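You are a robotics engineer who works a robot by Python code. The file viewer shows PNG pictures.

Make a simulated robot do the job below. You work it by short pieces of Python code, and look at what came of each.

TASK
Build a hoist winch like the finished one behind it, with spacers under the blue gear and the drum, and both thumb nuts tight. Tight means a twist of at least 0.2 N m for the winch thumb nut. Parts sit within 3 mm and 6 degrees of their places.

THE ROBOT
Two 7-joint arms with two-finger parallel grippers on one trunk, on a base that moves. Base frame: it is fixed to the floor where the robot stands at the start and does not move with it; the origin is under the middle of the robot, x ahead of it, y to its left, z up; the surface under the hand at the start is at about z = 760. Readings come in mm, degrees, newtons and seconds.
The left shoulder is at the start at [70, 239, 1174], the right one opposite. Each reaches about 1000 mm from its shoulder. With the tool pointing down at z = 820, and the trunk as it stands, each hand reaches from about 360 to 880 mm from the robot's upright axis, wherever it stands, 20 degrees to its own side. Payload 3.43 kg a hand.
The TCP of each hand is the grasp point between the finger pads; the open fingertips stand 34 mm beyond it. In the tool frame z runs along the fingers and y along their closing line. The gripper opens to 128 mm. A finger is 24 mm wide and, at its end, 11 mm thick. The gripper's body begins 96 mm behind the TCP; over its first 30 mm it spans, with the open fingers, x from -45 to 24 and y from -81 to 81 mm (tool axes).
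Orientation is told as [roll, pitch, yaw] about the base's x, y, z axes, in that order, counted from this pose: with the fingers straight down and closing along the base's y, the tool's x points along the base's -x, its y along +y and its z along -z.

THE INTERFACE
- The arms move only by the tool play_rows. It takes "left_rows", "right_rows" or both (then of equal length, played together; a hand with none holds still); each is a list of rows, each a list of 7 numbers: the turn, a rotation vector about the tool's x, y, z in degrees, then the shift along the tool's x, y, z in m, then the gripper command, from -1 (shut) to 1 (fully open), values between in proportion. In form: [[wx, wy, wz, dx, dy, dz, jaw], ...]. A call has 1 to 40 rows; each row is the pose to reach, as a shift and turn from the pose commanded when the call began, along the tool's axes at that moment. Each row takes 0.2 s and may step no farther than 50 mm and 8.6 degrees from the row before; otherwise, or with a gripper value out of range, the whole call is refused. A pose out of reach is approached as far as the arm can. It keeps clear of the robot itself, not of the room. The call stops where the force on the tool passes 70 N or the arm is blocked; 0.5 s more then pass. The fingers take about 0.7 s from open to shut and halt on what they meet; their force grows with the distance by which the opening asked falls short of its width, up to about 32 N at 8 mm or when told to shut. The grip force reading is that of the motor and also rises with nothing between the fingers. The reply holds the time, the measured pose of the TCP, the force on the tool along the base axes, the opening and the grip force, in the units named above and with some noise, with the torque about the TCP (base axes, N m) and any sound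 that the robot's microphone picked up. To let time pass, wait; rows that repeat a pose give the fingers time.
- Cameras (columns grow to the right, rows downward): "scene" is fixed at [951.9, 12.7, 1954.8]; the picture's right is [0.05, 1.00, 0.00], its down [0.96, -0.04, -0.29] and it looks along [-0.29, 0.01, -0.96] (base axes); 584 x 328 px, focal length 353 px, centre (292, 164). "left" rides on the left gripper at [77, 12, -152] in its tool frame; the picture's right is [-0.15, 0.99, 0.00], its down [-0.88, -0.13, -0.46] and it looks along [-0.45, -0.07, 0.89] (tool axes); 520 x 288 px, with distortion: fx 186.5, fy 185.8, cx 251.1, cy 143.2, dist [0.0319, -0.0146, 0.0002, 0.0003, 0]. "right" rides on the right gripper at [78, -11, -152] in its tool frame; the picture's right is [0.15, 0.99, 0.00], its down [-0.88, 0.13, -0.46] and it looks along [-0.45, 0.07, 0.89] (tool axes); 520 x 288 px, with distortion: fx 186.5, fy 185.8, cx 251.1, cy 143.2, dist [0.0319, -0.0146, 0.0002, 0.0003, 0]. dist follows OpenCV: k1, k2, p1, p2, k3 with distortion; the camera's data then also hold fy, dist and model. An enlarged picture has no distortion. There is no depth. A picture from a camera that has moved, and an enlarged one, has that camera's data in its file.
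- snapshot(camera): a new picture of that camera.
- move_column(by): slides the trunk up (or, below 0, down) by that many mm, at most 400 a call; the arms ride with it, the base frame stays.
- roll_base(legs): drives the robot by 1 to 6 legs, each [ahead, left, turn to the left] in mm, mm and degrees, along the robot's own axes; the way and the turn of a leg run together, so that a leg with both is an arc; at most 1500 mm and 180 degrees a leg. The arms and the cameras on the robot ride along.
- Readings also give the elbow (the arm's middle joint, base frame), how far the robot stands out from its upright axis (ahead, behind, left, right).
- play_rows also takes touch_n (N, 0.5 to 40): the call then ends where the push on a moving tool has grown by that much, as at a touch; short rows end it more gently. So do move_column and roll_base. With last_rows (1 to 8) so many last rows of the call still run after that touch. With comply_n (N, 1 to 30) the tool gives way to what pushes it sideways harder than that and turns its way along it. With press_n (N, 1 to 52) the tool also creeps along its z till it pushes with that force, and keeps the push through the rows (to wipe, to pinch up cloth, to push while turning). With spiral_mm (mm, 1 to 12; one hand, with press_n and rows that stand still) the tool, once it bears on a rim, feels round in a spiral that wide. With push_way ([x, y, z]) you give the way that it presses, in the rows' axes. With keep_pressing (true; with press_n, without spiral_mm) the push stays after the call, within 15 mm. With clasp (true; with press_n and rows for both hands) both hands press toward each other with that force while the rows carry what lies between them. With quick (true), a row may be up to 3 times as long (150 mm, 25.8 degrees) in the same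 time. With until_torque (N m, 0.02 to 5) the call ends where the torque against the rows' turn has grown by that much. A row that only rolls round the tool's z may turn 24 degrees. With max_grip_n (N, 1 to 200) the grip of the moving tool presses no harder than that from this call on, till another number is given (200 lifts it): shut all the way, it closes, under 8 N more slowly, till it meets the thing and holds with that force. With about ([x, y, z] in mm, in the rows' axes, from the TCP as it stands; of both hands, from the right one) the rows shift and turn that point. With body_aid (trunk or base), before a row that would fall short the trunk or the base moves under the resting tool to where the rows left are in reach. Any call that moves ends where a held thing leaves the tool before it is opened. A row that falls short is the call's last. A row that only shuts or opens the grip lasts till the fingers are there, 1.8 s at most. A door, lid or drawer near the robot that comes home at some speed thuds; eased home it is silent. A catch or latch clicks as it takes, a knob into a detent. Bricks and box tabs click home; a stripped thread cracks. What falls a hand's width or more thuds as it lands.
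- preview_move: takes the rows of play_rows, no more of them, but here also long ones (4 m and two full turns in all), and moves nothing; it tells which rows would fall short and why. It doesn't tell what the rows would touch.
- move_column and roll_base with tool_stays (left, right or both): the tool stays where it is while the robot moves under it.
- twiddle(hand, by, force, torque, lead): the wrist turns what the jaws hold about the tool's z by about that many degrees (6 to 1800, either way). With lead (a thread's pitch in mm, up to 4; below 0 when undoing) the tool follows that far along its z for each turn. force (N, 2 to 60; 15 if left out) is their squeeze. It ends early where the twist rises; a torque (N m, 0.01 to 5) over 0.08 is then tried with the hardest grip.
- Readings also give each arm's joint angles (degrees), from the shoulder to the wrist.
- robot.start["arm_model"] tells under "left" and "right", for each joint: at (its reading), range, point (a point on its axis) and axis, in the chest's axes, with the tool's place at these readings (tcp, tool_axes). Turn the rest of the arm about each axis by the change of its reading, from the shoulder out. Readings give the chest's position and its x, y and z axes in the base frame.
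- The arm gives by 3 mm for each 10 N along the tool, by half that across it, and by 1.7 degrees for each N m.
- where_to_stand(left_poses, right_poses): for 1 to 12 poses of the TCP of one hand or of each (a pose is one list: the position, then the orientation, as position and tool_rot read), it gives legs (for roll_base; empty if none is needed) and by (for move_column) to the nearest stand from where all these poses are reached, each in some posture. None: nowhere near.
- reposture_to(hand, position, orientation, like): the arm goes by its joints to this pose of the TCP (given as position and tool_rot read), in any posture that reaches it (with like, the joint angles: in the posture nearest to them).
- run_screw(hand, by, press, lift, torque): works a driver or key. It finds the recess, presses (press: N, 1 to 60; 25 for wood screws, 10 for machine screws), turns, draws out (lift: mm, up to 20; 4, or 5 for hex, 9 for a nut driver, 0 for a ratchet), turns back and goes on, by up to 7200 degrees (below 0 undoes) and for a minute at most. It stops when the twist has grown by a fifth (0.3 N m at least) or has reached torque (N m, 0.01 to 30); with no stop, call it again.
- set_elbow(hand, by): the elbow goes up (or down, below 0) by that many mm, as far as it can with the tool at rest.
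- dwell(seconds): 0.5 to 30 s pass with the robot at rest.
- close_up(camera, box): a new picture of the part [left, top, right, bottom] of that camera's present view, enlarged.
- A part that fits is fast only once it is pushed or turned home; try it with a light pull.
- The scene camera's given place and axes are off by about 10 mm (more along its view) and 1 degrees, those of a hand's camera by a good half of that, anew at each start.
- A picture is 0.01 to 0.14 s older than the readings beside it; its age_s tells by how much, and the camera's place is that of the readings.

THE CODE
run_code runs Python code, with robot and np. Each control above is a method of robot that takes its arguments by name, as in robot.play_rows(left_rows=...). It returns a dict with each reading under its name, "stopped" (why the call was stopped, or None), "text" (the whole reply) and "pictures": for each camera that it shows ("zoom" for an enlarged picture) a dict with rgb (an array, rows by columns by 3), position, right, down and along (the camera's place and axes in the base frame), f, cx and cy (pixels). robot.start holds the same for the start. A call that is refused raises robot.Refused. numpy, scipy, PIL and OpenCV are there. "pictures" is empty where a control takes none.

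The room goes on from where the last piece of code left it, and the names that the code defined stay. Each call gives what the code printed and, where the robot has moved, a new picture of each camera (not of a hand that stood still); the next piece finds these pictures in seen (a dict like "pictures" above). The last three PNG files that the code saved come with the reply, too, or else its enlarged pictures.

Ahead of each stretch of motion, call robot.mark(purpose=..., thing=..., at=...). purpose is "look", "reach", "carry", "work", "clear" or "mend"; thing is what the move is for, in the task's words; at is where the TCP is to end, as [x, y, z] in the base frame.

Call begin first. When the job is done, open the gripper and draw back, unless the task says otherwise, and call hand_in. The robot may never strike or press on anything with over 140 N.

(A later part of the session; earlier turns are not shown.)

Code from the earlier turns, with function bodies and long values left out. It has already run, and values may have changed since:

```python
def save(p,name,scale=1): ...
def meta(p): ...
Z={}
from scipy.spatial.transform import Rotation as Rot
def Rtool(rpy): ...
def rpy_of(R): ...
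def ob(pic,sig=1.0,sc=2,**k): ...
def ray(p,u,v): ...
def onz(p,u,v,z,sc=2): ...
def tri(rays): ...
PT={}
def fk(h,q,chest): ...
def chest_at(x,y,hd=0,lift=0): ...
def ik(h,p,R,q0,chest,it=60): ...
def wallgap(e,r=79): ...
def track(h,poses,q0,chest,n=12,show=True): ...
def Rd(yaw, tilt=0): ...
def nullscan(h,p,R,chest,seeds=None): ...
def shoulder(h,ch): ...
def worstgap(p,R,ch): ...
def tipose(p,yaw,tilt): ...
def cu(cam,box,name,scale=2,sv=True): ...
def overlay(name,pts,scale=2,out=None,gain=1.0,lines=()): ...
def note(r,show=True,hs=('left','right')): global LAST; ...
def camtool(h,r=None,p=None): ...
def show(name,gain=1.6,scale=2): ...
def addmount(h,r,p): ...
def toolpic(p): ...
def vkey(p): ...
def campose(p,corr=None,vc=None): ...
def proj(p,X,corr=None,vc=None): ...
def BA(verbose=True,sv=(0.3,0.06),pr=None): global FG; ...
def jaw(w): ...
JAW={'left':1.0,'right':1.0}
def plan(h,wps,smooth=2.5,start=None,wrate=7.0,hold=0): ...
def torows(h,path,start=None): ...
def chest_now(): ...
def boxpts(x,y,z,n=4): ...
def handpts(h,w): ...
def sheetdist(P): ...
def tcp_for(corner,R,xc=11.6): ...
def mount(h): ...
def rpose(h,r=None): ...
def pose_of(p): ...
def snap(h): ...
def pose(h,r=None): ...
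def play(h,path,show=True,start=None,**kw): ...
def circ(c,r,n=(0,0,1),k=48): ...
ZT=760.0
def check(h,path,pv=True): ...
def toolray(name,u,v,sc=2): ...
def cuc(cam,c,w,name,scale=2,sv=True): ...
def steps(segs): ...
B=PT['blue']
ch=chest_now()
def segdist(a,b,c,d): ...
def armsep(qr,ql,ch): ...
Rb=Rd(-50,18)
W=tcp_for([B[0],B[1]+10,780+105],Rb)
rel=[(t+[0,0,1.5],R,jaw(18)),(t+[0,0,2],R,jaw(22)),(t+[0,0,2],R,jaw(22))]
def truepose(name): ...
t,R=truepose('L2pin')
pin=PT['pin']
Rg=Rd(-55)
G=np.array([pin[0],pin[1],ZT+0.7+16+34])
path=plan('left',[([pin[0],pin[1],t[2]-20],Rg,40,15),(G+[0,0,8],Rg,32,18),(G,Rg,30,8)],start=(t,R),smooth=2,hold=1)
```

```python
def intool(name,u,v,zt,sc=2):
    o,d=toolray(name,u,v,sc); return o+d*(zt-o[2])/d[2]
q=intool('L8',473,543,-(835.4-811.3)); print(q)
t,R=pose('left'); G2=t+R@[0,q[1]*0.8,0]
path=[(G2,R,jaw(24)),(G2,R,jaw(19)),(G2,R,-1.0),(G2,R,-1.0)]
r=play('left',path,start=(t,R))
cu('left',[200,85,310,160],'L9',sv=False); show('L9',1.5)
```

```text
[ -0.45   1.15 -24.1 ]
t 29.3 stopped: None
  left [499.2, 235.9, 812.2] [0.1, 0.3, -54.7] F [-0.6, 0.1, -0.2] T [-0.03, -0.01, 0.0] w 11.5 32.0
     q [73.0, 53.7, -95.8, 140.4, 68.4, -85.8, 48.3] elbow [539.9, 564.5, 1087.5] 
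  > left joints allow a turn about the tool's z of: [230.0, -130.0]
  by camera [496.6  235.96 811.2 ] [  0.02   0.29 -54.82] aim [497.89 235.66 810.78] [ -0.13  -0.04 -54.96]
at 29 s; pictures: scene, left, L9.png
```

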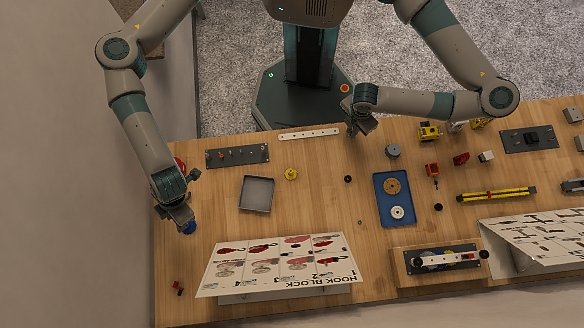

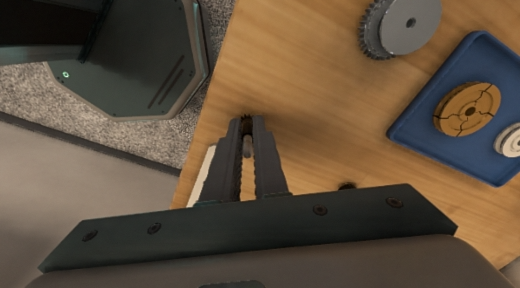

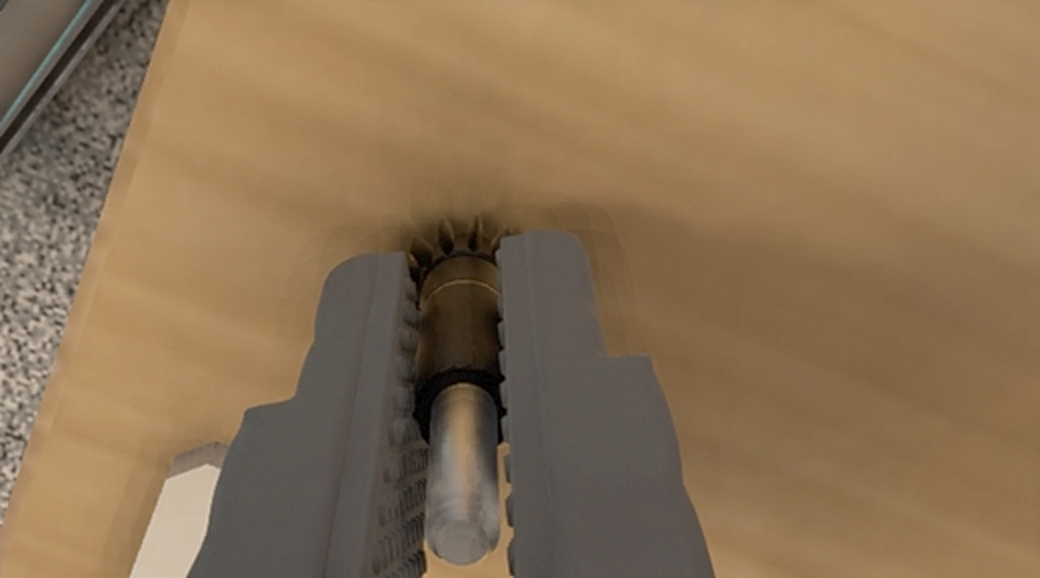

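```python
HP=intool('L9',461,542,-24.1); print(HP)
A4=PT['A4']; Rp=Rd(-87); hb=np.array([HP[0],0,50.6])
T=A4+[0,0,5]-Rp@hb
t,R=pose('left'); t=(t+rpose('left')[0])/2
path=plan('left',[(t+[0,0,30],R,None,18),(t+[15,-60,90],Rd(-62),None,40),(T+[0,20,72],Rp,None,45),(T+[0,0,45],Rp,None,25),(T+[0,0,10],Rp,None,20),(T,Rp,None,7)],start=(t,R),hold=1)
check('left',path,pv=False); print([np.round(p[1:]) for p,_,_ in path[-9:]])
robot.mark(purpose='carry',thing='pinion shaft',at=(T-[0,0,20]).tolist())
r=play('left',path,start=(t,R))
cu('left',[195,30,315,170],'L10',sv=False); overlay('L10',[PT[k] for k in ['A4','P2','s2','s3','A3']],gain=1.7)
cuc('scene',(252,154),40,'S10',sv=False); overlay('S10',[PT[k] for k in ['A4','P2','s2','s3','A3']],gain=1.4)
```

```text
[ -0.15  -0.06 -24.1 ]
18 rows {'wall': 320.96, 'sheet': 272.6, 'lowz': 911.43, 'elb': 624.06, 'worst': 1000000000.0, 'err': 0.0} [ 81.   4. -93.  93.  80. -87.  18.] [ 607.  209. 1101.]
[array([-44., 909.]), array([-83., 907.]), array([-110.,  896.]), array([-121.,  878.]), array([-124.,  860.]), array([-124.,  847.]), array([-124.,  841.]), array([-124.,  839.]), array([-124.,  839.])]
t 34.0 stopped: None
  left [553.4, -123.5, 839.2] [0.3, 0.0, -87.2] F [-0.5, -0.5, 0.2] T [-0.02, 0.05, -0.04] w 11.4 32.0
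     q [81.0, 4.1, -93.2, 94.5, 80.1, -86.9, 18.8] elbow [608.4, 212.6, 1104.1] 
  > left joints allow a turn about the tool's z of: [190.0, -160.0]
  by camera [ 552.85 -124.44  839.69] [  0.34  -0.19 -87.32] aim [ 552.61 -124.1   839.1 ] [  0.   0. -87.]
at 34 s; pictures: scene, left, L10.png, S10.png
```

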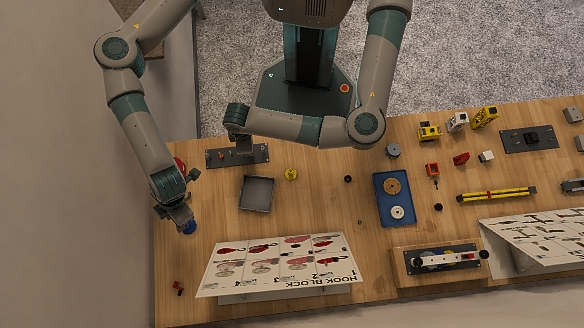

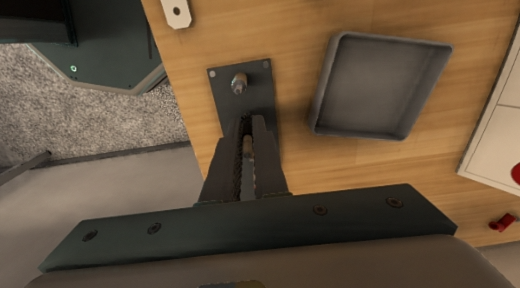

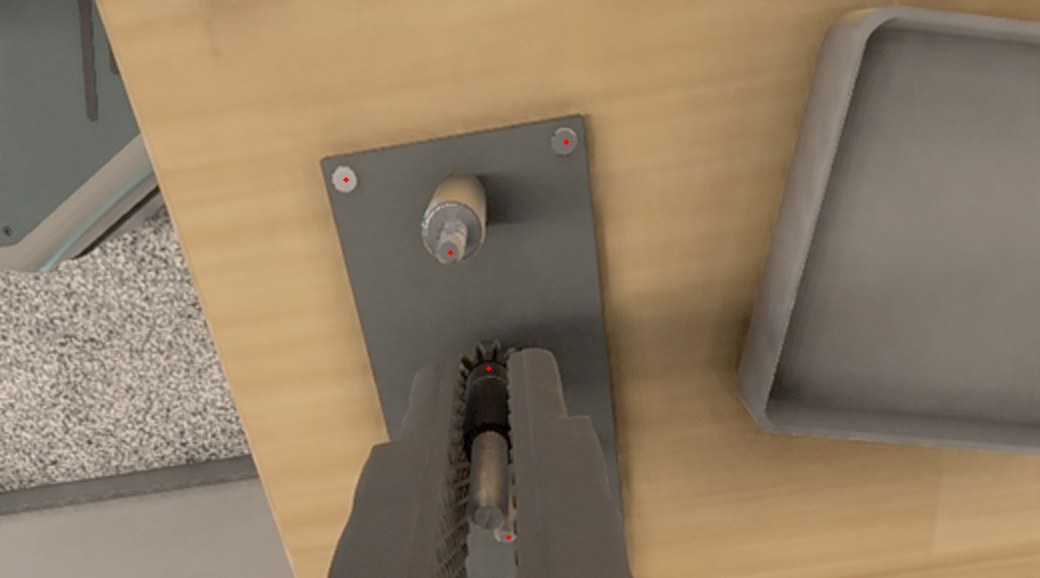

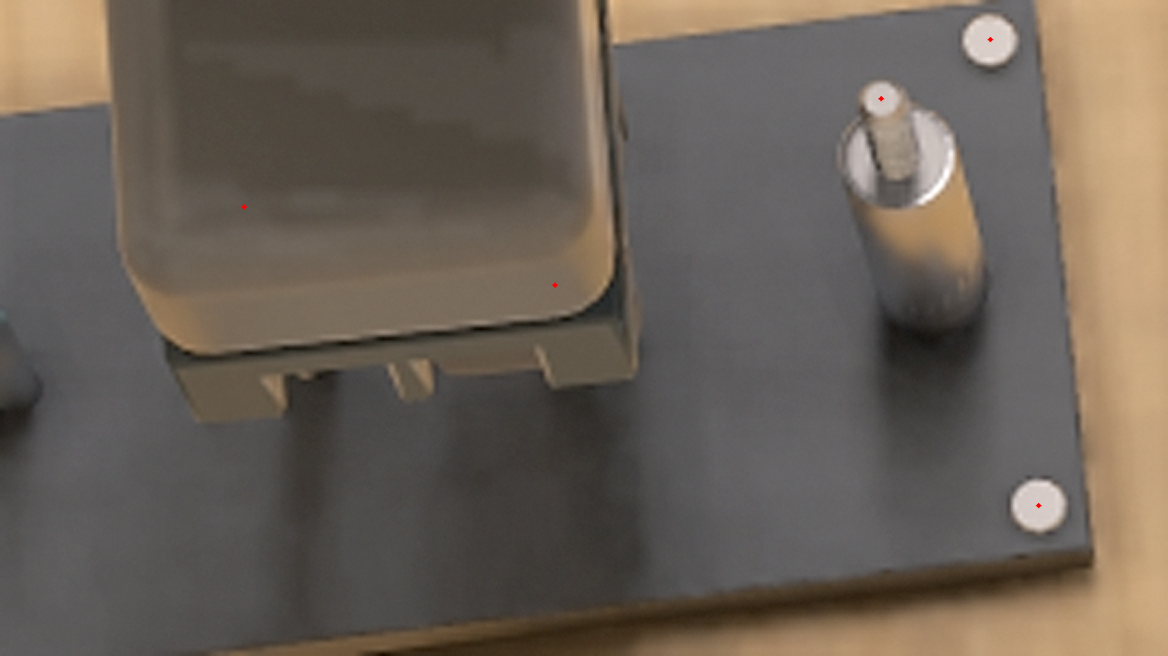

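```python
ob('L10',s2=(345,180),s3=(564,141),P2=(449,253),A3=(505,535))
ob('S10',2,P2=(881,99),s2=(990,40),s3=(1039,505))
s=BA(sv=(0.8,0.1),pr=['A1','A2','A3','A4','P1','P2','s1','s4'])
t,R=truepose('L10'); A4=PT['A4']
HP=intool('L9',461,542,-24.1)
print(HP,t,rpy_of(R),'bottom-stub',t+R@[HP[0],HP[1],50.6]-A4)
cu('left',[228,105,272,165],'L10b',sv=False)
def tl(name,X): 
    t,R=truepose(name); return np.array(X)@R.T+t
c0=np.array([HP[0],HP[1],0])
overlay('L10b',[tl('L10b',c0+[0,0,-24.1])],gain=2,lines=[tl('L10b',circ(c0+[0,0,z],r)) for z,r in[(50.6,10.5),(42.6,10.5),(4.6,6.5),(-24.1,3)]])
```

```text
rms 0.5563730049001057 max 3.1407116963805493 FG [ 0.09  1.01 33.5  11.76]
scene [-2.05  0.25 -1.93 -0.05 -0.47  0.78] [2.   2.14 1.37 0.1  0.09 0.06]
left [ 0.92  0.54  1.07 -0.49  0.58  0.05] [0.31 0.55 0.85 0.1  0.08 0.08]
right [-4.61 -0.24  3.31  0.31  0.22 -0.1 ] [0.33 0.56 0.77 0.1  0.09 0.08]
left [ 448.9  277.4 1204.7] [-0.06 -0.42  0.23 -0.02  0.01 -0.06]
left [ 462.4  307.7 1037.7] [ 0.27  0.41  0.09 -0.    0.02 -0.02]
left [560.4 -45.9 992. ] [ 0.33  0.23 -0.72 -0.05  0.03 -0.02]
left [ 576.   259.9 1205.1] [-0.11 -0.03 -0.14  0.03 -0.02  0.07]
right [ 411.  -196.1 1221.5] [ 0.19  0.21 -0.11 -0.02  0.07  0.04]
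right [ 416.9 -186.2 1222.3] [-0.58 -0.12  0.21  0.11  0.    0.01]
right [454.7 -81.9 915. ] [-0.08 -0.76 -0.78 -0.03 -0.07 -0.03]
right [ 751.7 -299.   892. ] [-0.24 -0.12 -0.1   0.02 -0.04  0.  ]
right [ 772.4 -300.9  847.7] [ 0.82  0.7   0.15 -0.04  0.05 -0.  ]
right [ 774.4 -297.2  848.4] [-0.51 -0.5   0.2   0.02 -0.01  0.  ]
A1 [ 558.68 -227.4   823.46] [0.54 0.48 0.94]
A2 [ 556.58 -191.43  823.54] [0.52 0.45 0.94]
A3 [ 554.34 -155.54  823.58] [0.5  0.42 0.94]
A4 [ 552.48 -124.24  783.37] [0.51 0.41 0.98]
P1 [ 561.62 -271.7   834.72] [0.56 0.51 0.94]
P2 [549.57 -80.17 834.53] [0.47 0.38 0.93]
s1 [ 532.09 -284.06  768.51] [0.59 0.55 0.99]
s4 [ 592.24 -280.24  768.56] [0.61 0.54 0.99]
[ -0.13  -0.07 -24.1 ] [ 553.28 -124.48  840.49] [  0.35  -0.24 -87.29] bottom-stub [ 1.05 -0.57  6.53]
at 34 s; pictures: L10b.png
```

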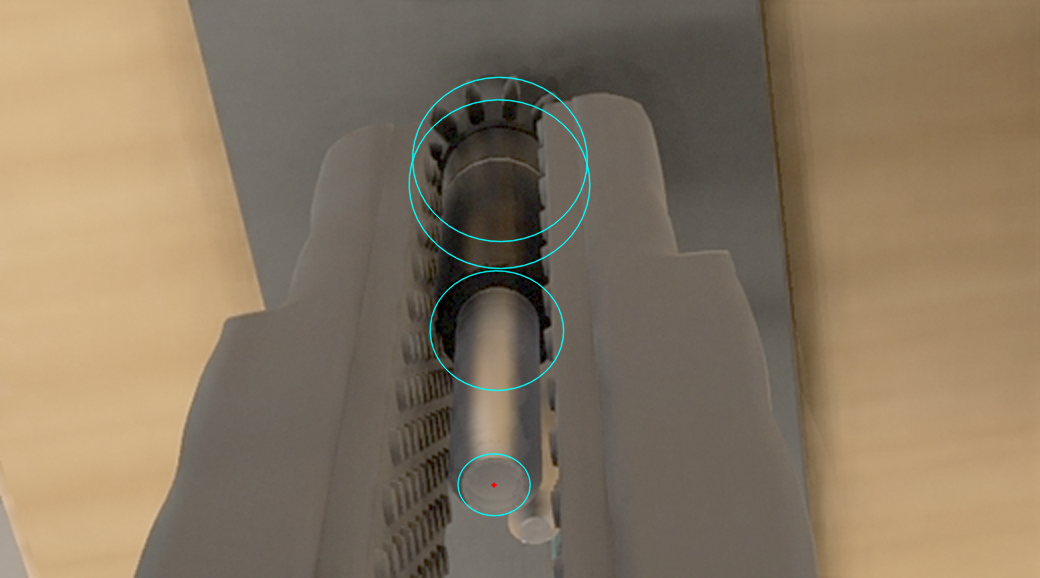

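```python
hb=np.array([HP[0],HP[1],50.6]); T=A4+[0,0,5]-Rp@hb
path=[(T,Rp,-1.0)]+[(T-[0,0,z],Rp,-1.0) for z in steps([(4,2),(4,1.4),(9,3),(6.5,0.8)])]
r=play('left',path,start=(t,R),touch_n=6)
cu('left',[195,30,315,170],'L11',sv=False); overlay('L11',[PT[k] for k in ['A4','P2','s2','s3','A3']],gain=1.7)
```

```text
t 37.9 stopped: stopped in row 17 (left hand): the force on the tool changed by as much as was asked; the commanded pose now lies on the row's line, as far along as the tool got
  left [551.7, -124.8, 820.2] [-0.1, 0.1, -86.7] F [1.4, -0.6, 1.2] T [-0.03, -0.05, 0.05] w 11.4 32.4
     q [79.2, 4.0, -94.1, 93.6, 78.8, -85.9, 18.7] elbow [608.2, 209.7, 1088.7] 
  > left joints allow a turn about the tool's z of: [190.0, -160.0]
  > stopped in row 17 (left hand): the force on the tool changed by as much as was asked; the commanded pose now lies on the row's line, as far along as the tool got
  by camera [ 550.53 -123.09  819.63] [ -0.08  -0.01 -86.73] aim [ 552.54 -124.1   815.47] [  0.   0. -87.]
at 38 s; pictures: scene, left, L11.png
```

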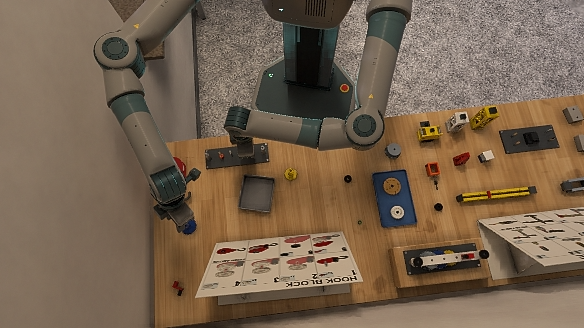

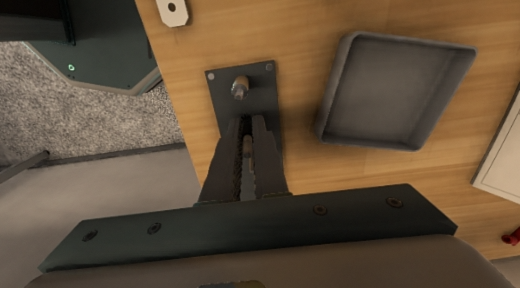

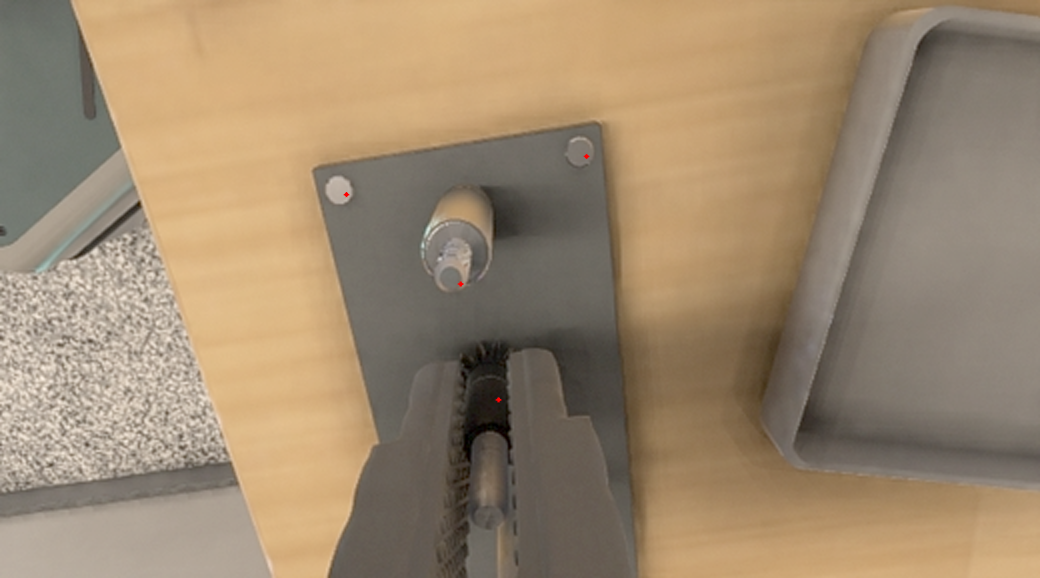

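```python
ob('L11',s2=(339,190),s3=(580,152),P2=(450,278))
cu('left',[228,105,272,165],'L11b',sv=False)
def bestpose(h):
    a,Ra=pose(h); b,Rb_=rpose(h)
    return (a+b)/2,Rot.from_matrix([Ra,Rb_]).mean().as_matrix()
t,R=bestpose('left'); Y=PT['yel']; Rg=Rd(-70); G=np.array([Y[0],Y[1],814.0])
rel=[(t,R,jaw(20)),(t,R,jaw(26))]; JAW['left']=jaw(26)
path=rel+plan('left',[(t+[0,0,72],R,30,25)],start=(t,R),smooth=1.5)[:-1]
path=rel+plan('left',[(t+[0,0,78],R,30,24),([Y[0]-8,Y[1]-14,890],Rg,36,40),([Y[0],Y[1],850],Rg,36,25),(G+[0,0,8],Rg,34,18),(G,Rg,32,8)],start=(t,R),hold=1)
print([np.round(p) for p,_,_ in path[:10]])
robot.mark(purpose='clear',thing='pinion shaft',at=(t+[0,0,70]).tolist())
robot.mark(purpose='reach',thing='yellow gear',at=G.tolist())
r=play('left',path,start=(t,R))
cu('left',[200,85,300,150],'L12',sv=False); overlay('L12',[Y],gain=1.3)
cuc('scene',(247,154),50,'S12',sv=False); show('S12',2.0)
```

```text
[array([ 551., -124.,  820.]), array([ 551., -124.,  820.]), array([ 551., -124.,  825.]), array([ 551., -124.,  839.]), array([ 551., -124.,  860.]), array([ 553., -121.,  881.]), array([ 562., -106.,  893.]), array([579., -79., 895.]), array([600., -46., 893.]), array([617., -18., 887.])]
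t 42.5 stopped: None
  left [636.4, 12.9, 814.1] [-0.3, 0.0, -70.2] F [0.3, 0.1, -1.0] T [0.02, 0.01, -0.01] w 32.6 0.0
     q [78.3, 22.7, -92.4, 100.5, 78.0, -85.1, 23.3] elbow [619.3, 348.0, 1085.9] 
  > left joints allow a turn about the tool's z of: [190.0, -150.0]
  by camera [634.9   12.08 812.48] [ -0.16  -0.03 -70.15] aim [634.19  10.82 814.  ] [  0.   0. -70.]
at 43 s; pictures: scene, left, L12.png, S12.png
```

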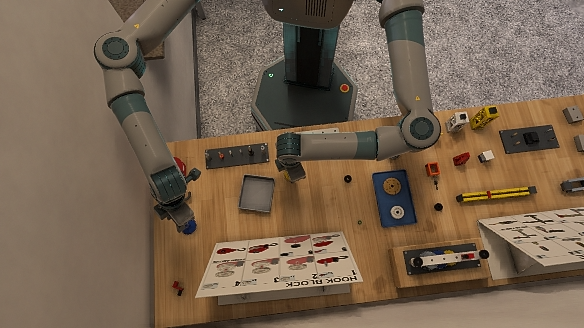

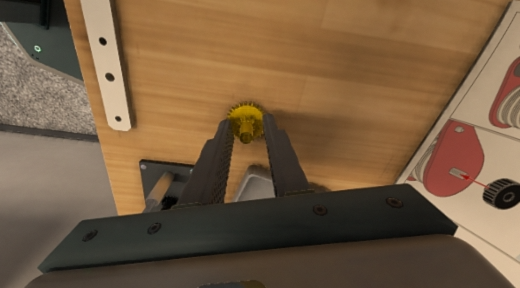

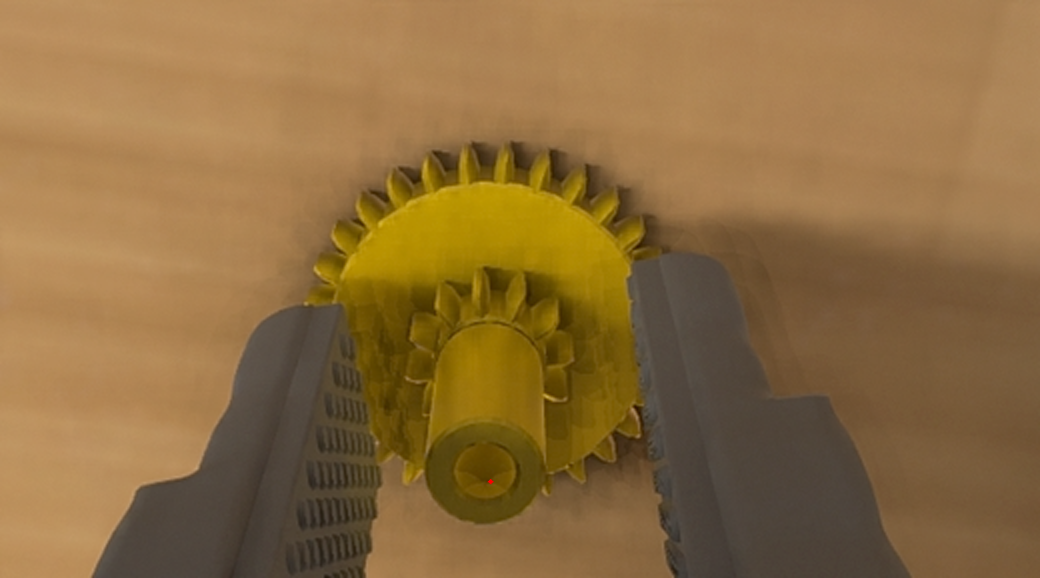

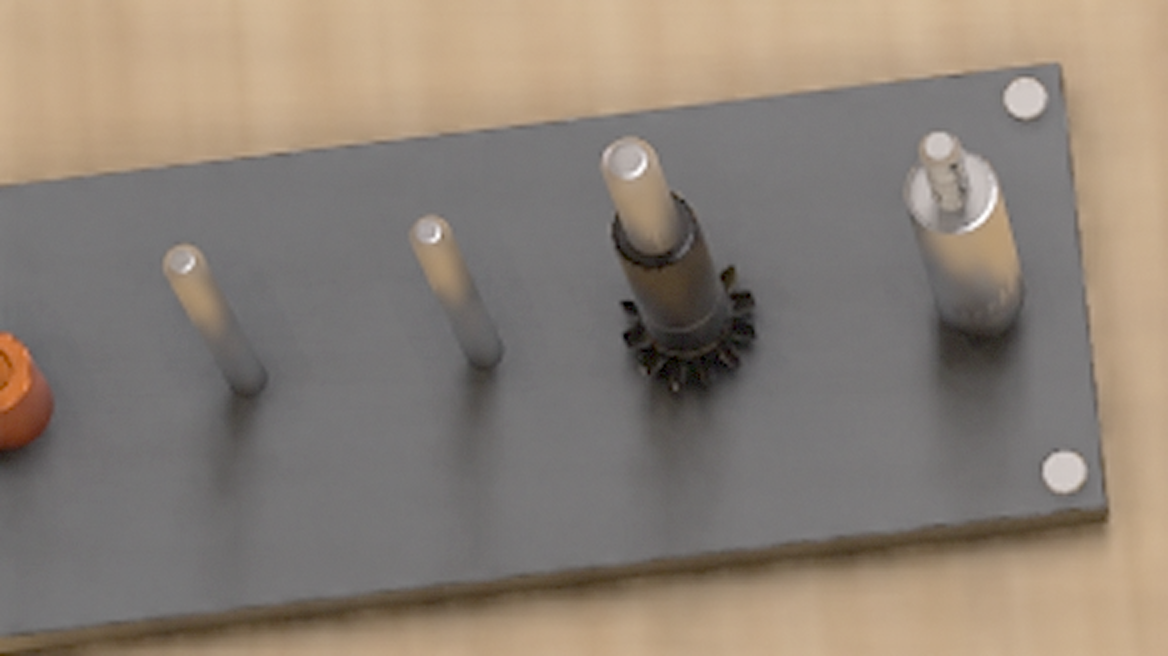

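```python
q=intool('L12',485,471,8.0); print(q)
t,R=bestpose('left'); G2=t+R@[0,q[1]*0.8,0]
r=play('left',[(G2,R,jaw(24)),(G2,R,jaw(19)),(G2,R,-1.0),(G2,R,-1.0)],start=(t,R))
cu('left',[215,92,280,150],'L13',sv=False)
def teeth(c,N,ph,r0,r1,z0,z1):
    L=[]
    for k in range(N):
        a=np.radians(ph+360*k/N); u=np.array([np.cos(a),np.sin(a),0]); c2=np.array([c[0],c[1],0.])
        L.append([c2+u*r0+[0,0,z1],c2+u*r1+[0,0,z1],c2+u*r1+[0,0,z0]])
    return L
show('L13',1.3)
for uv in [(676,390),(646,373),(627,340),(735,366),(755,335)]:
    X=onz('S12',*uv,770); print(np.degrees(np.arctan2(*(X-A4)[[1,0]]))%30, np.linalg.norm((X-A4)[:2]))
```

```text
[-0.05 -1.57  8.  ]
t 44.1 stopped: None
  left [635.2, 11.7, 813.2] [-0.4, 0.1, -70.2] F [-0.1, 0.4, 0.6] T [0.02, 0.02, -0.02] w 11.9 31.9
     q [78.3, 22.7, -92.4, 100.6, 78.1, -85.2, 23.5] elbow [622.9, 343.7, 1087.6] 
  > left joints allow a turn about the tool's z of: [190.0, -150.0]
  by camera [633.87  11.76 813.87] [ -0.21  -0.02 -70.14] aim [634.47  12.07 813.29] [ -0.23  -0.02 -70.18]
18.713660552371344 10.995859697791213
19.638366617230503 10.237443581838939
14.131074291860344 9.682515738361824
12.472771511819978 10.182522952489348
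14.655634548530472 10.407934759168949
at 44 s; pictures: scene, left, L13.png
```

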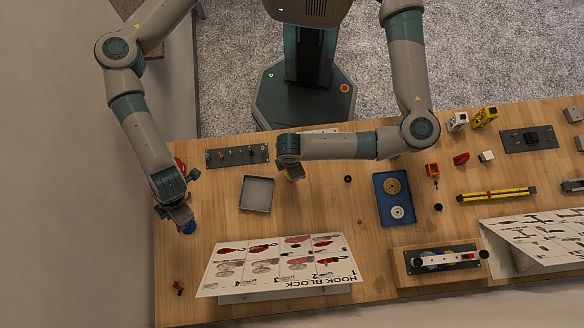

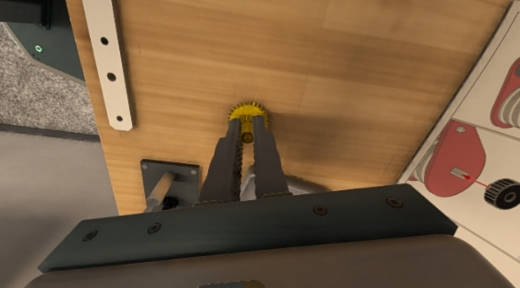

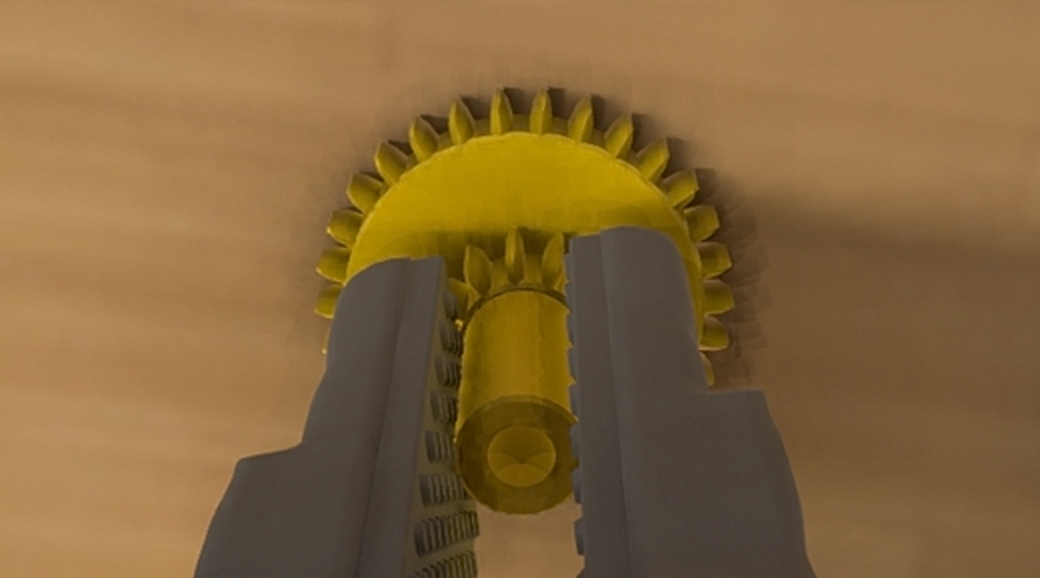

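```python
def circmean(a,per): return np.degrees(np.angle(np.mean(np.exp(2j*np.pi*np.array(a)/per))))*per/360%per
def toolphase(name,c,uvs,zt,per):
    P=np.array([intool(name,u,v,zt)-c for u,v in uvs]); a=np.degrees(np.arctan2(P[:,1],P[:,0]))
    print('  ang',a%per,'rad',np.hypot(P[:,0],P[:,1])); return circmean(a,per)
HY=intool('L13',521,455,8.0); print(HY)
phY=toolphase('L13',HY,[(502,88),(546,88),(591,95),(457,97),(414,117),(631,114)],52.8,12)
phYs=toolphase('L13',HY,[(513,231),(468,245),(561,234)],44.8,30)
phP=toolphase('L10b',HP,[(472,80),(513,77)],50.6,30)
# world angle of a tool-frame angle a at yaw y (tool pointing down): 180+y-a
print('pinion world',(180-86.8-phP)%30)
phPw=16.0
A3=PT['A3']; al=np.degrees(np.arctan2(*(PT['P2']-PT['P1'])[[1,0]])); print('row',al)
def meshyaw(ph_tool,per1,ph2,per2,al,near):
    want=al+per1*(0.5-(ph2-(al+180))/per2)
    y=want-180+ph_tool
    return near+((y-near+per1/2)%per1-per1/2)
yw=meshyaw(phY,12,phPw,30,al,-87); print(phY,phYs,yw)
```

```text
[ 0.07 -0.02  8.  ]
  ang [2.68 2.51 2.69 2.29 1.31 2.62] rad [23.71 23.74 24.04 23.75 23.71 23.94]
  ang [1.75 1.18 2.45] rad [ 9.79 10.16 10.28]
  ang [20.65 16.85] rad [10.68 10.66]
pinion world 14.452129007485865
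row 93.60011301385548
2.358551991395854 1.792810343697282 -83.00128978920647
at 44 s; pictures: none, as the robot has not moved
```

```python
Rp=Rd(yw); hb=np.array([HY[0],HY[1],52.8]); T=np.array([A3[0],A3[1],847])-Rp@hb
t,R=bestpose('left')
path=plan('left',[(t+[0,0,25],R,None,16),(t+[-5,-35,85],Rd(-74),None,35),(T+[18,25,14],Rp,None,40),(T+[0,0,7],Rp,None,18),(T,Rp,None,6)],start=(t,R),hold=1)
print([np.round(p) for p,_,_ in path])
robot.mark(purpose='carry',thing='yellow gear',at=[float(T[0]),float(T[1]),821.0])
r=play('left',path,start=(t,R))
cu('left',[200,30,300,125],'L14',sv=False); overlay('L14',[PT[k] for k in ['A4','P2','s2','s3','A3']],gain=1.7)
```

```text
[array([635.,  12., 817.]), array([634.,  11., 827.]), array([633.,   4., 848.]), array([631., -10., 873.]), array([622., -34., 893.]), array([607., -65., 904.]), array([589., -99., 909.]), array([ 573., -127.,  911.]), array([ 562., -145.,  909.]), array([ 556., -153.,  905.]), array([ 554., -156.,  901.]), array([ 554., -156.,  900.]), array([ 554., -156.,  900.])]
t 46.7 stopped: None
  left [554.2, -157.5, 900.3] [0.2, -0.1, -82.7] F [0.1, 0.9, -0.1] T [0.0, 0.02, -0.03] w 11.9 31.9
     q [85.1, -0.1, -89.3, 89.9, 84.7, -90.7, 22.3] elbow [602.0, 181.5, 1139.7] 
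  > left joints allow a turn about the tool's z of: [190.0, -150.0]
  by camera [ 551.94 -157.79  899.69] [  0.23  -0.18 -82.77] aim [ 554.37 -155.61  899.8 ] [  0.   0. -83.]
at 47 s; pictures: scene, left, L14.png
```

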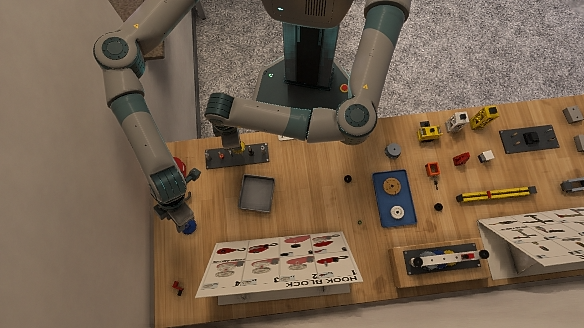

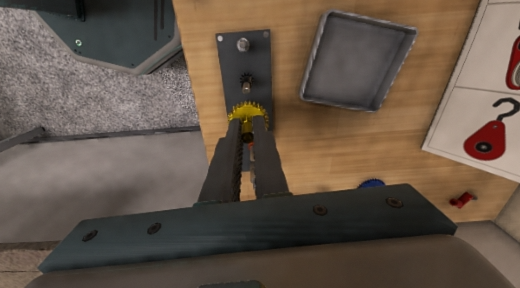

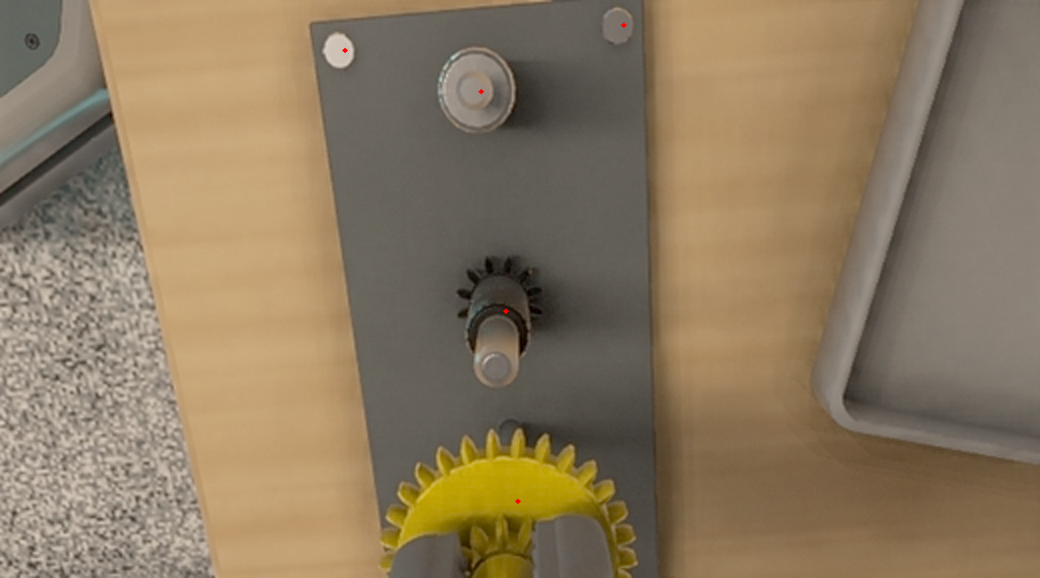

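```python
ob('L14',s2=(339,50),s3=(617,25),P2=(476,91),pt=(494,365)); ob('S12',2,pt=(627,160),A2=(182,261),A3=(429,231),P2=(938,146),s2=(1025,97),s3=(1064,471))
s=BA(sv=(0.8,0.1),pr=['A3','A4','pt'],verbose=False); print(PT['pt'],PT['A4'],PT['A3'])
t,R=truepose('L14'); A3=PT['A3']; A4=PT['A4']
print(t,rpy_of(R),'bottom-axle',t+R@hb-A3)
for uv in [(489,258),(510,258),(534,269),(470,271),(458,292),(542,289)]:
    X=onz('L14',*uv,770); print(np.degrees(np.arctan2(*(X-A4)[[1,0]]))%30, np.linalg.norm((X-A4)[:2]))
```

```text
[ 551.11 -124.03  841.48] [ 552.02 -124.    783.68] [ 553.89 -155.3   823.86]
[ 552.4  -157.79  900.1 ] [  0.35  -0.19 -82.78] bottom-axle [-1.17 -2.55 23.44]
14.74845184165217 9.869193150907618
15.907398289263838 9.746834182413416
11.144202065145244 10.526075845135695
16.170895104940485 9.764997880617623
18.04678005669885 10.279970001589982
13.989986992403956 10.048858045531562
at 47 s; pictures: none, as the robot has not moved
```

```python
Rp=Rd(-82.8); T=np.array([A3[0],A3[1],843.5])-Rp@hb
path=[(T,Rp,-1.0)]+[(T-[0,0,z],Rp,-1.0) for z in steps([(17,4.5),(8,1.6),(40,5),(12.5,1.0)])]
r=play('left',path,start=(t,R),touch_n=6)
cu('left',[200,50,300,160],'L15',sv=False); overlay('L15',[PT[k] for k in ['P2','s2','s3']],gain=1.7)
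```

```text
t 51.2 stopped: stopped in row 20 (left hand): the force on the tool changed by as much as was asked; the commanded pose now lies on the row's line, as far along as the tool got
  left [554.5, -154.6, 832.4] [-0.4, 0.2, -83.3] F [-2.2, -2.3, -2.3] T [-0.05, 0.03, 0.03] w 11.9 32.1
     q [79.6, 0.0, -92.6, 87.8, 79.9, -87.1, 20.0] elbow [597.4, 181.1, 1092.2] 
  > left joints allow a turn about the tool's z of: [190.0, -160.0]
  > stopped in row 20 (left hand): the force on the tool changed by as much as was asked; the commanded pose now lies on the row's line, as far along as the tool got
  by camera [ 554.89 -154.47  833.16] [ -0.35   0.16 -83.28] aim [ 553.92 -155.37  818.8 ] [  0.    0.  -82.8]
at 51 s; pictures: scene, left, L15.png
```

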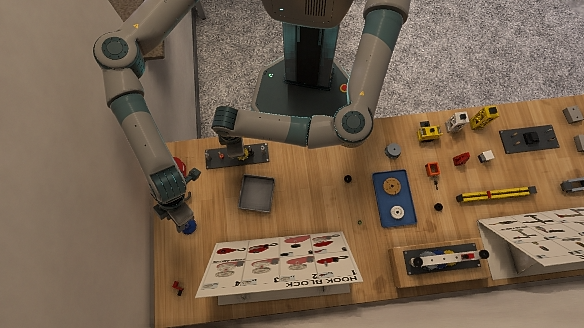

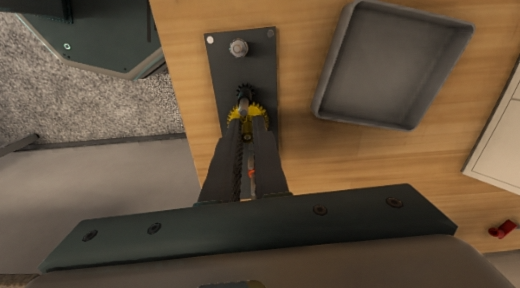

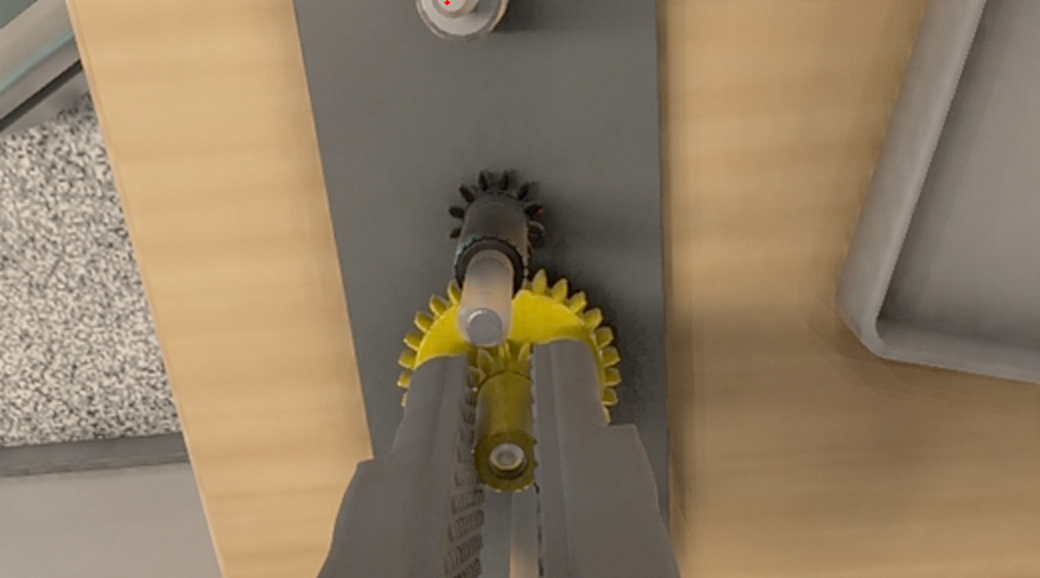

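```python
t,R=bestpose('left'); Rp=Rd(-83.0)
c=t+R@[0,0,30]+[-0.35,-0.35,0]; T=c-Rp@[0,0,30]
path=[(T-[0,0,z],Rp,-1.0) for z in steps([(14,1.0)])]
r=play('left',path,start=(t,R),touch_n=9)
cu('left',[200,50,300,160],'L16',sv=False); show('L16',1.7)
```

```text
t 54.2 stopped: None
  left [554.3, -154.1, 822.2] [0.1, 0.0, -82.8] F [0.7, -3.2, 2.9] T [-0.09, 0.0, 0.02] w 11.9 32.1
     q [78.7, 0.0, -93.2, 87.8, 78.5, -86.4, 20.7] elbow [595.9, 180.8, 1088.2] 
  > left joints allow a turn about the tool's z of: [190.0, -160.0]
  by camera [ 553.83 -153.82  821.75] [  0.12   0.02 -82.81] aim [ 554.14 -154.82  818.78] [  0.   0. -83.]
at 54 s; pictures: scene, left, L16.png
```

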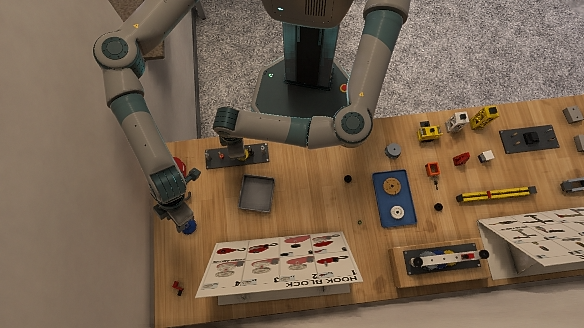

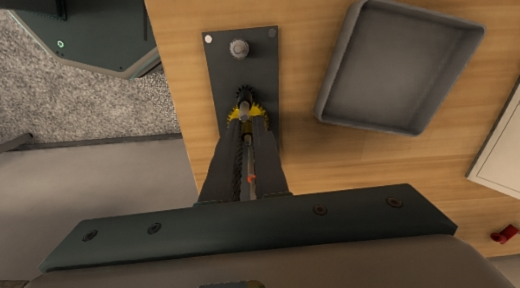

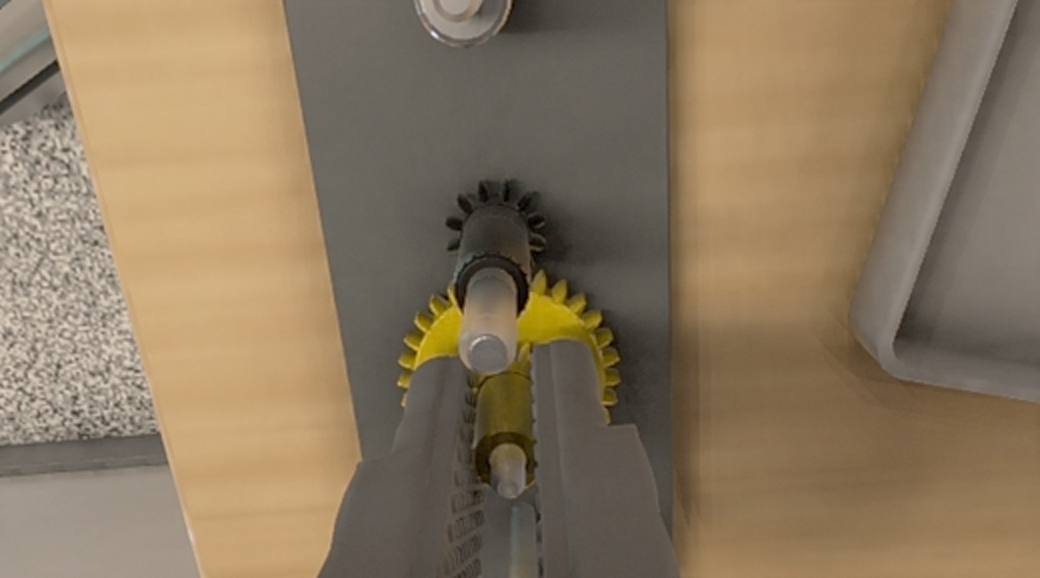

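```python
t,R=bestpose('left'); Gr=PT['green']; print(Gr); Rg=Rd(-45); G=np.array([Gr[0],Gr[1],800.0])-Rg@[4.5,0,0]
rel=[(t+[0,-0.3,1],R,jaw(20)),(t+[0,-0.3,2],R,jaw(26))]; JAW['left']=jaw(26)
p1=rel+plan('left',[(t+[0,0,78],R,30,24),([G[0]-50,G[1]-70,885],Rd(-52),36,46),([G[0],G[1],835],Rg,36,35),(G+[0,0,8],Rg,34,16),(G,Rg,32,7)],start=(t+[0,-0.3,2],R),hold=1)
check('left',p1,pv=False)
robot.mark(purpose='reach',thing='green spacer',at=(G-[0,0,4]).tolist())
r=play('left',p1,start=(t,R))
cu('left',[215,92,280,135],'L17',sv=False); overlay('L17',[Gr],gain=1.5)
cuc('scene',(247,154),50,'S17',sv=False); show('S17',1.6)
```

```text
[814.55 231.83 768.08]
23 rows {'wall': 287.72, 'sheet': 61.67, 'lowz': 896.0, 'elb': 595.58, 'worst': 1000000000.0, 'err': 0.0} [ 77.  40. -88.  78.  81. -81.   8.] [ 594.  475. 1094.]
t 59.8 stopped: None
  left [818.0, 229.1, 799.1] [0.1, -0.1, -44.9] F [0.9, -0.1, 0.0] T [0.05, 0.02, 0.02] w 32.8 0.1
     q [76.6, 40.4, -88.2, 78.9, 81.0, -80.9, 9.2] elbow [591.5, 479.4, 1096.4] 
  > left joints allow a turn about the tool's z of: [180.0, -160.0]
  by camera [818.68 228.14 799.06] [  0.1   -0.28 -44.87] aim [817.73 228.65 800.  ] [  0.   0. -45.]
at 60 s; pictures: scene, left, L17.png, S17.png
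```

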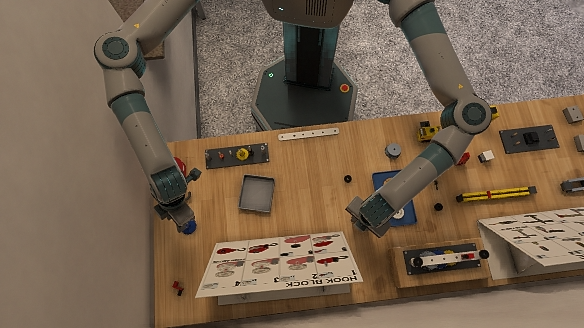

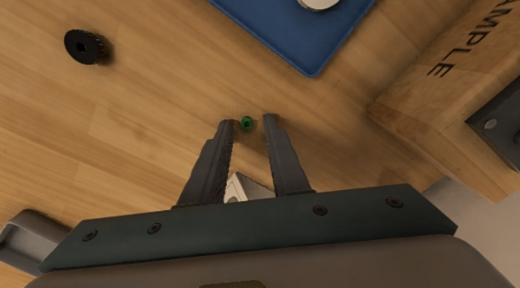

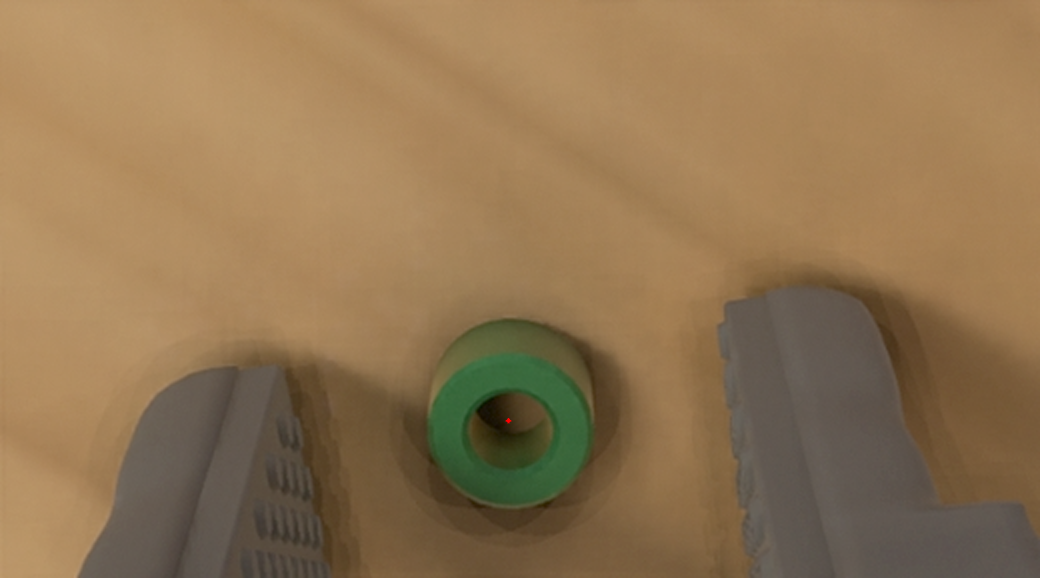

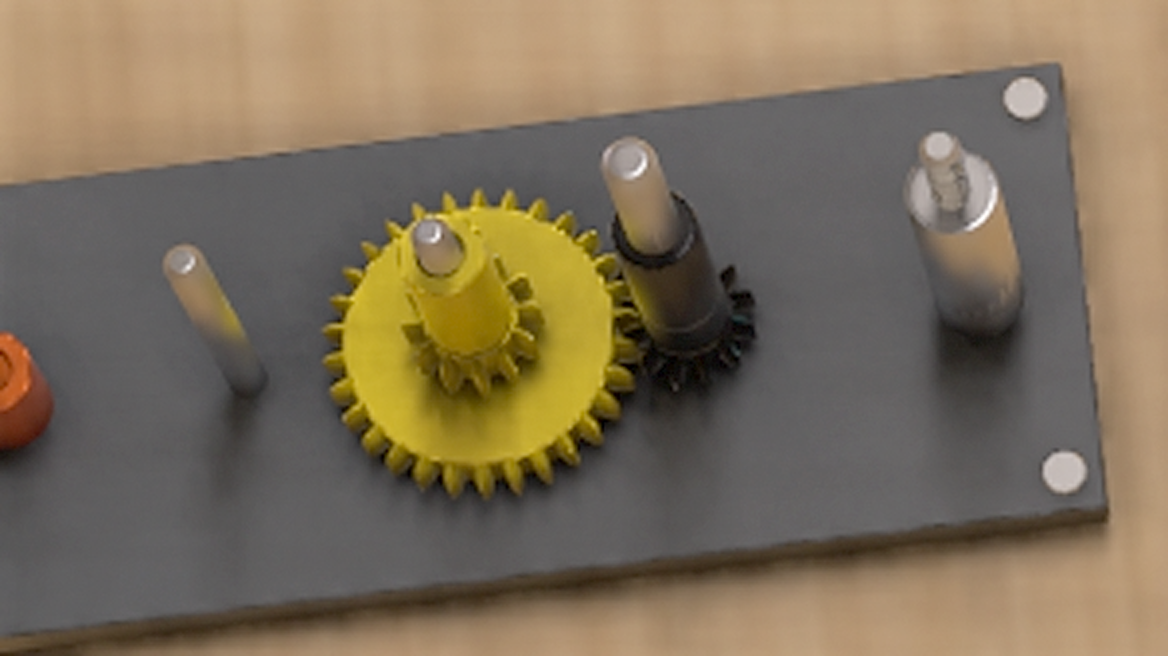

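```python
q=intool('L17',510,429,30.1); print(q)
t,R=bestpose('left'); G2=t+R@[0,q[1]*0.8,0]-[0,0,3.3]
r=play('left',[(G2,R,jaw(27)),(G2,R,jaw(20)),(G2,R,-1.0),(G2,R,-1.0)],start=(t,R))
cu('left',[215,92,280,135],'L18',sv=False); show('L18',1.5)
```

```text
[ 5.32 -0.28 30.1 ]
t 61.0 stopped: None
  left [819.2, 229.4, 795.5] [0.0, -0.1, -44.8] F [0.3, 0.0, -0.4] T [0.01, 0.0, 0.0] w 11.3 32.2
     q [76.3, 40.3, -88.2, 78.6, 80.9, -80.8, 9.1] elbow [591.5, 476.1, 1094.0] 
  > left joints allow a turn about the tool's z of: [180.0, -160.0]
  by camera [817.3  228.14 795.6 ] [ -0.    -0.07 -44.87] aim [818.18 228.46 795.78] [  0.1   -0.19 -44.89]
at 61 s; pictures: scene, left, L18.png
```

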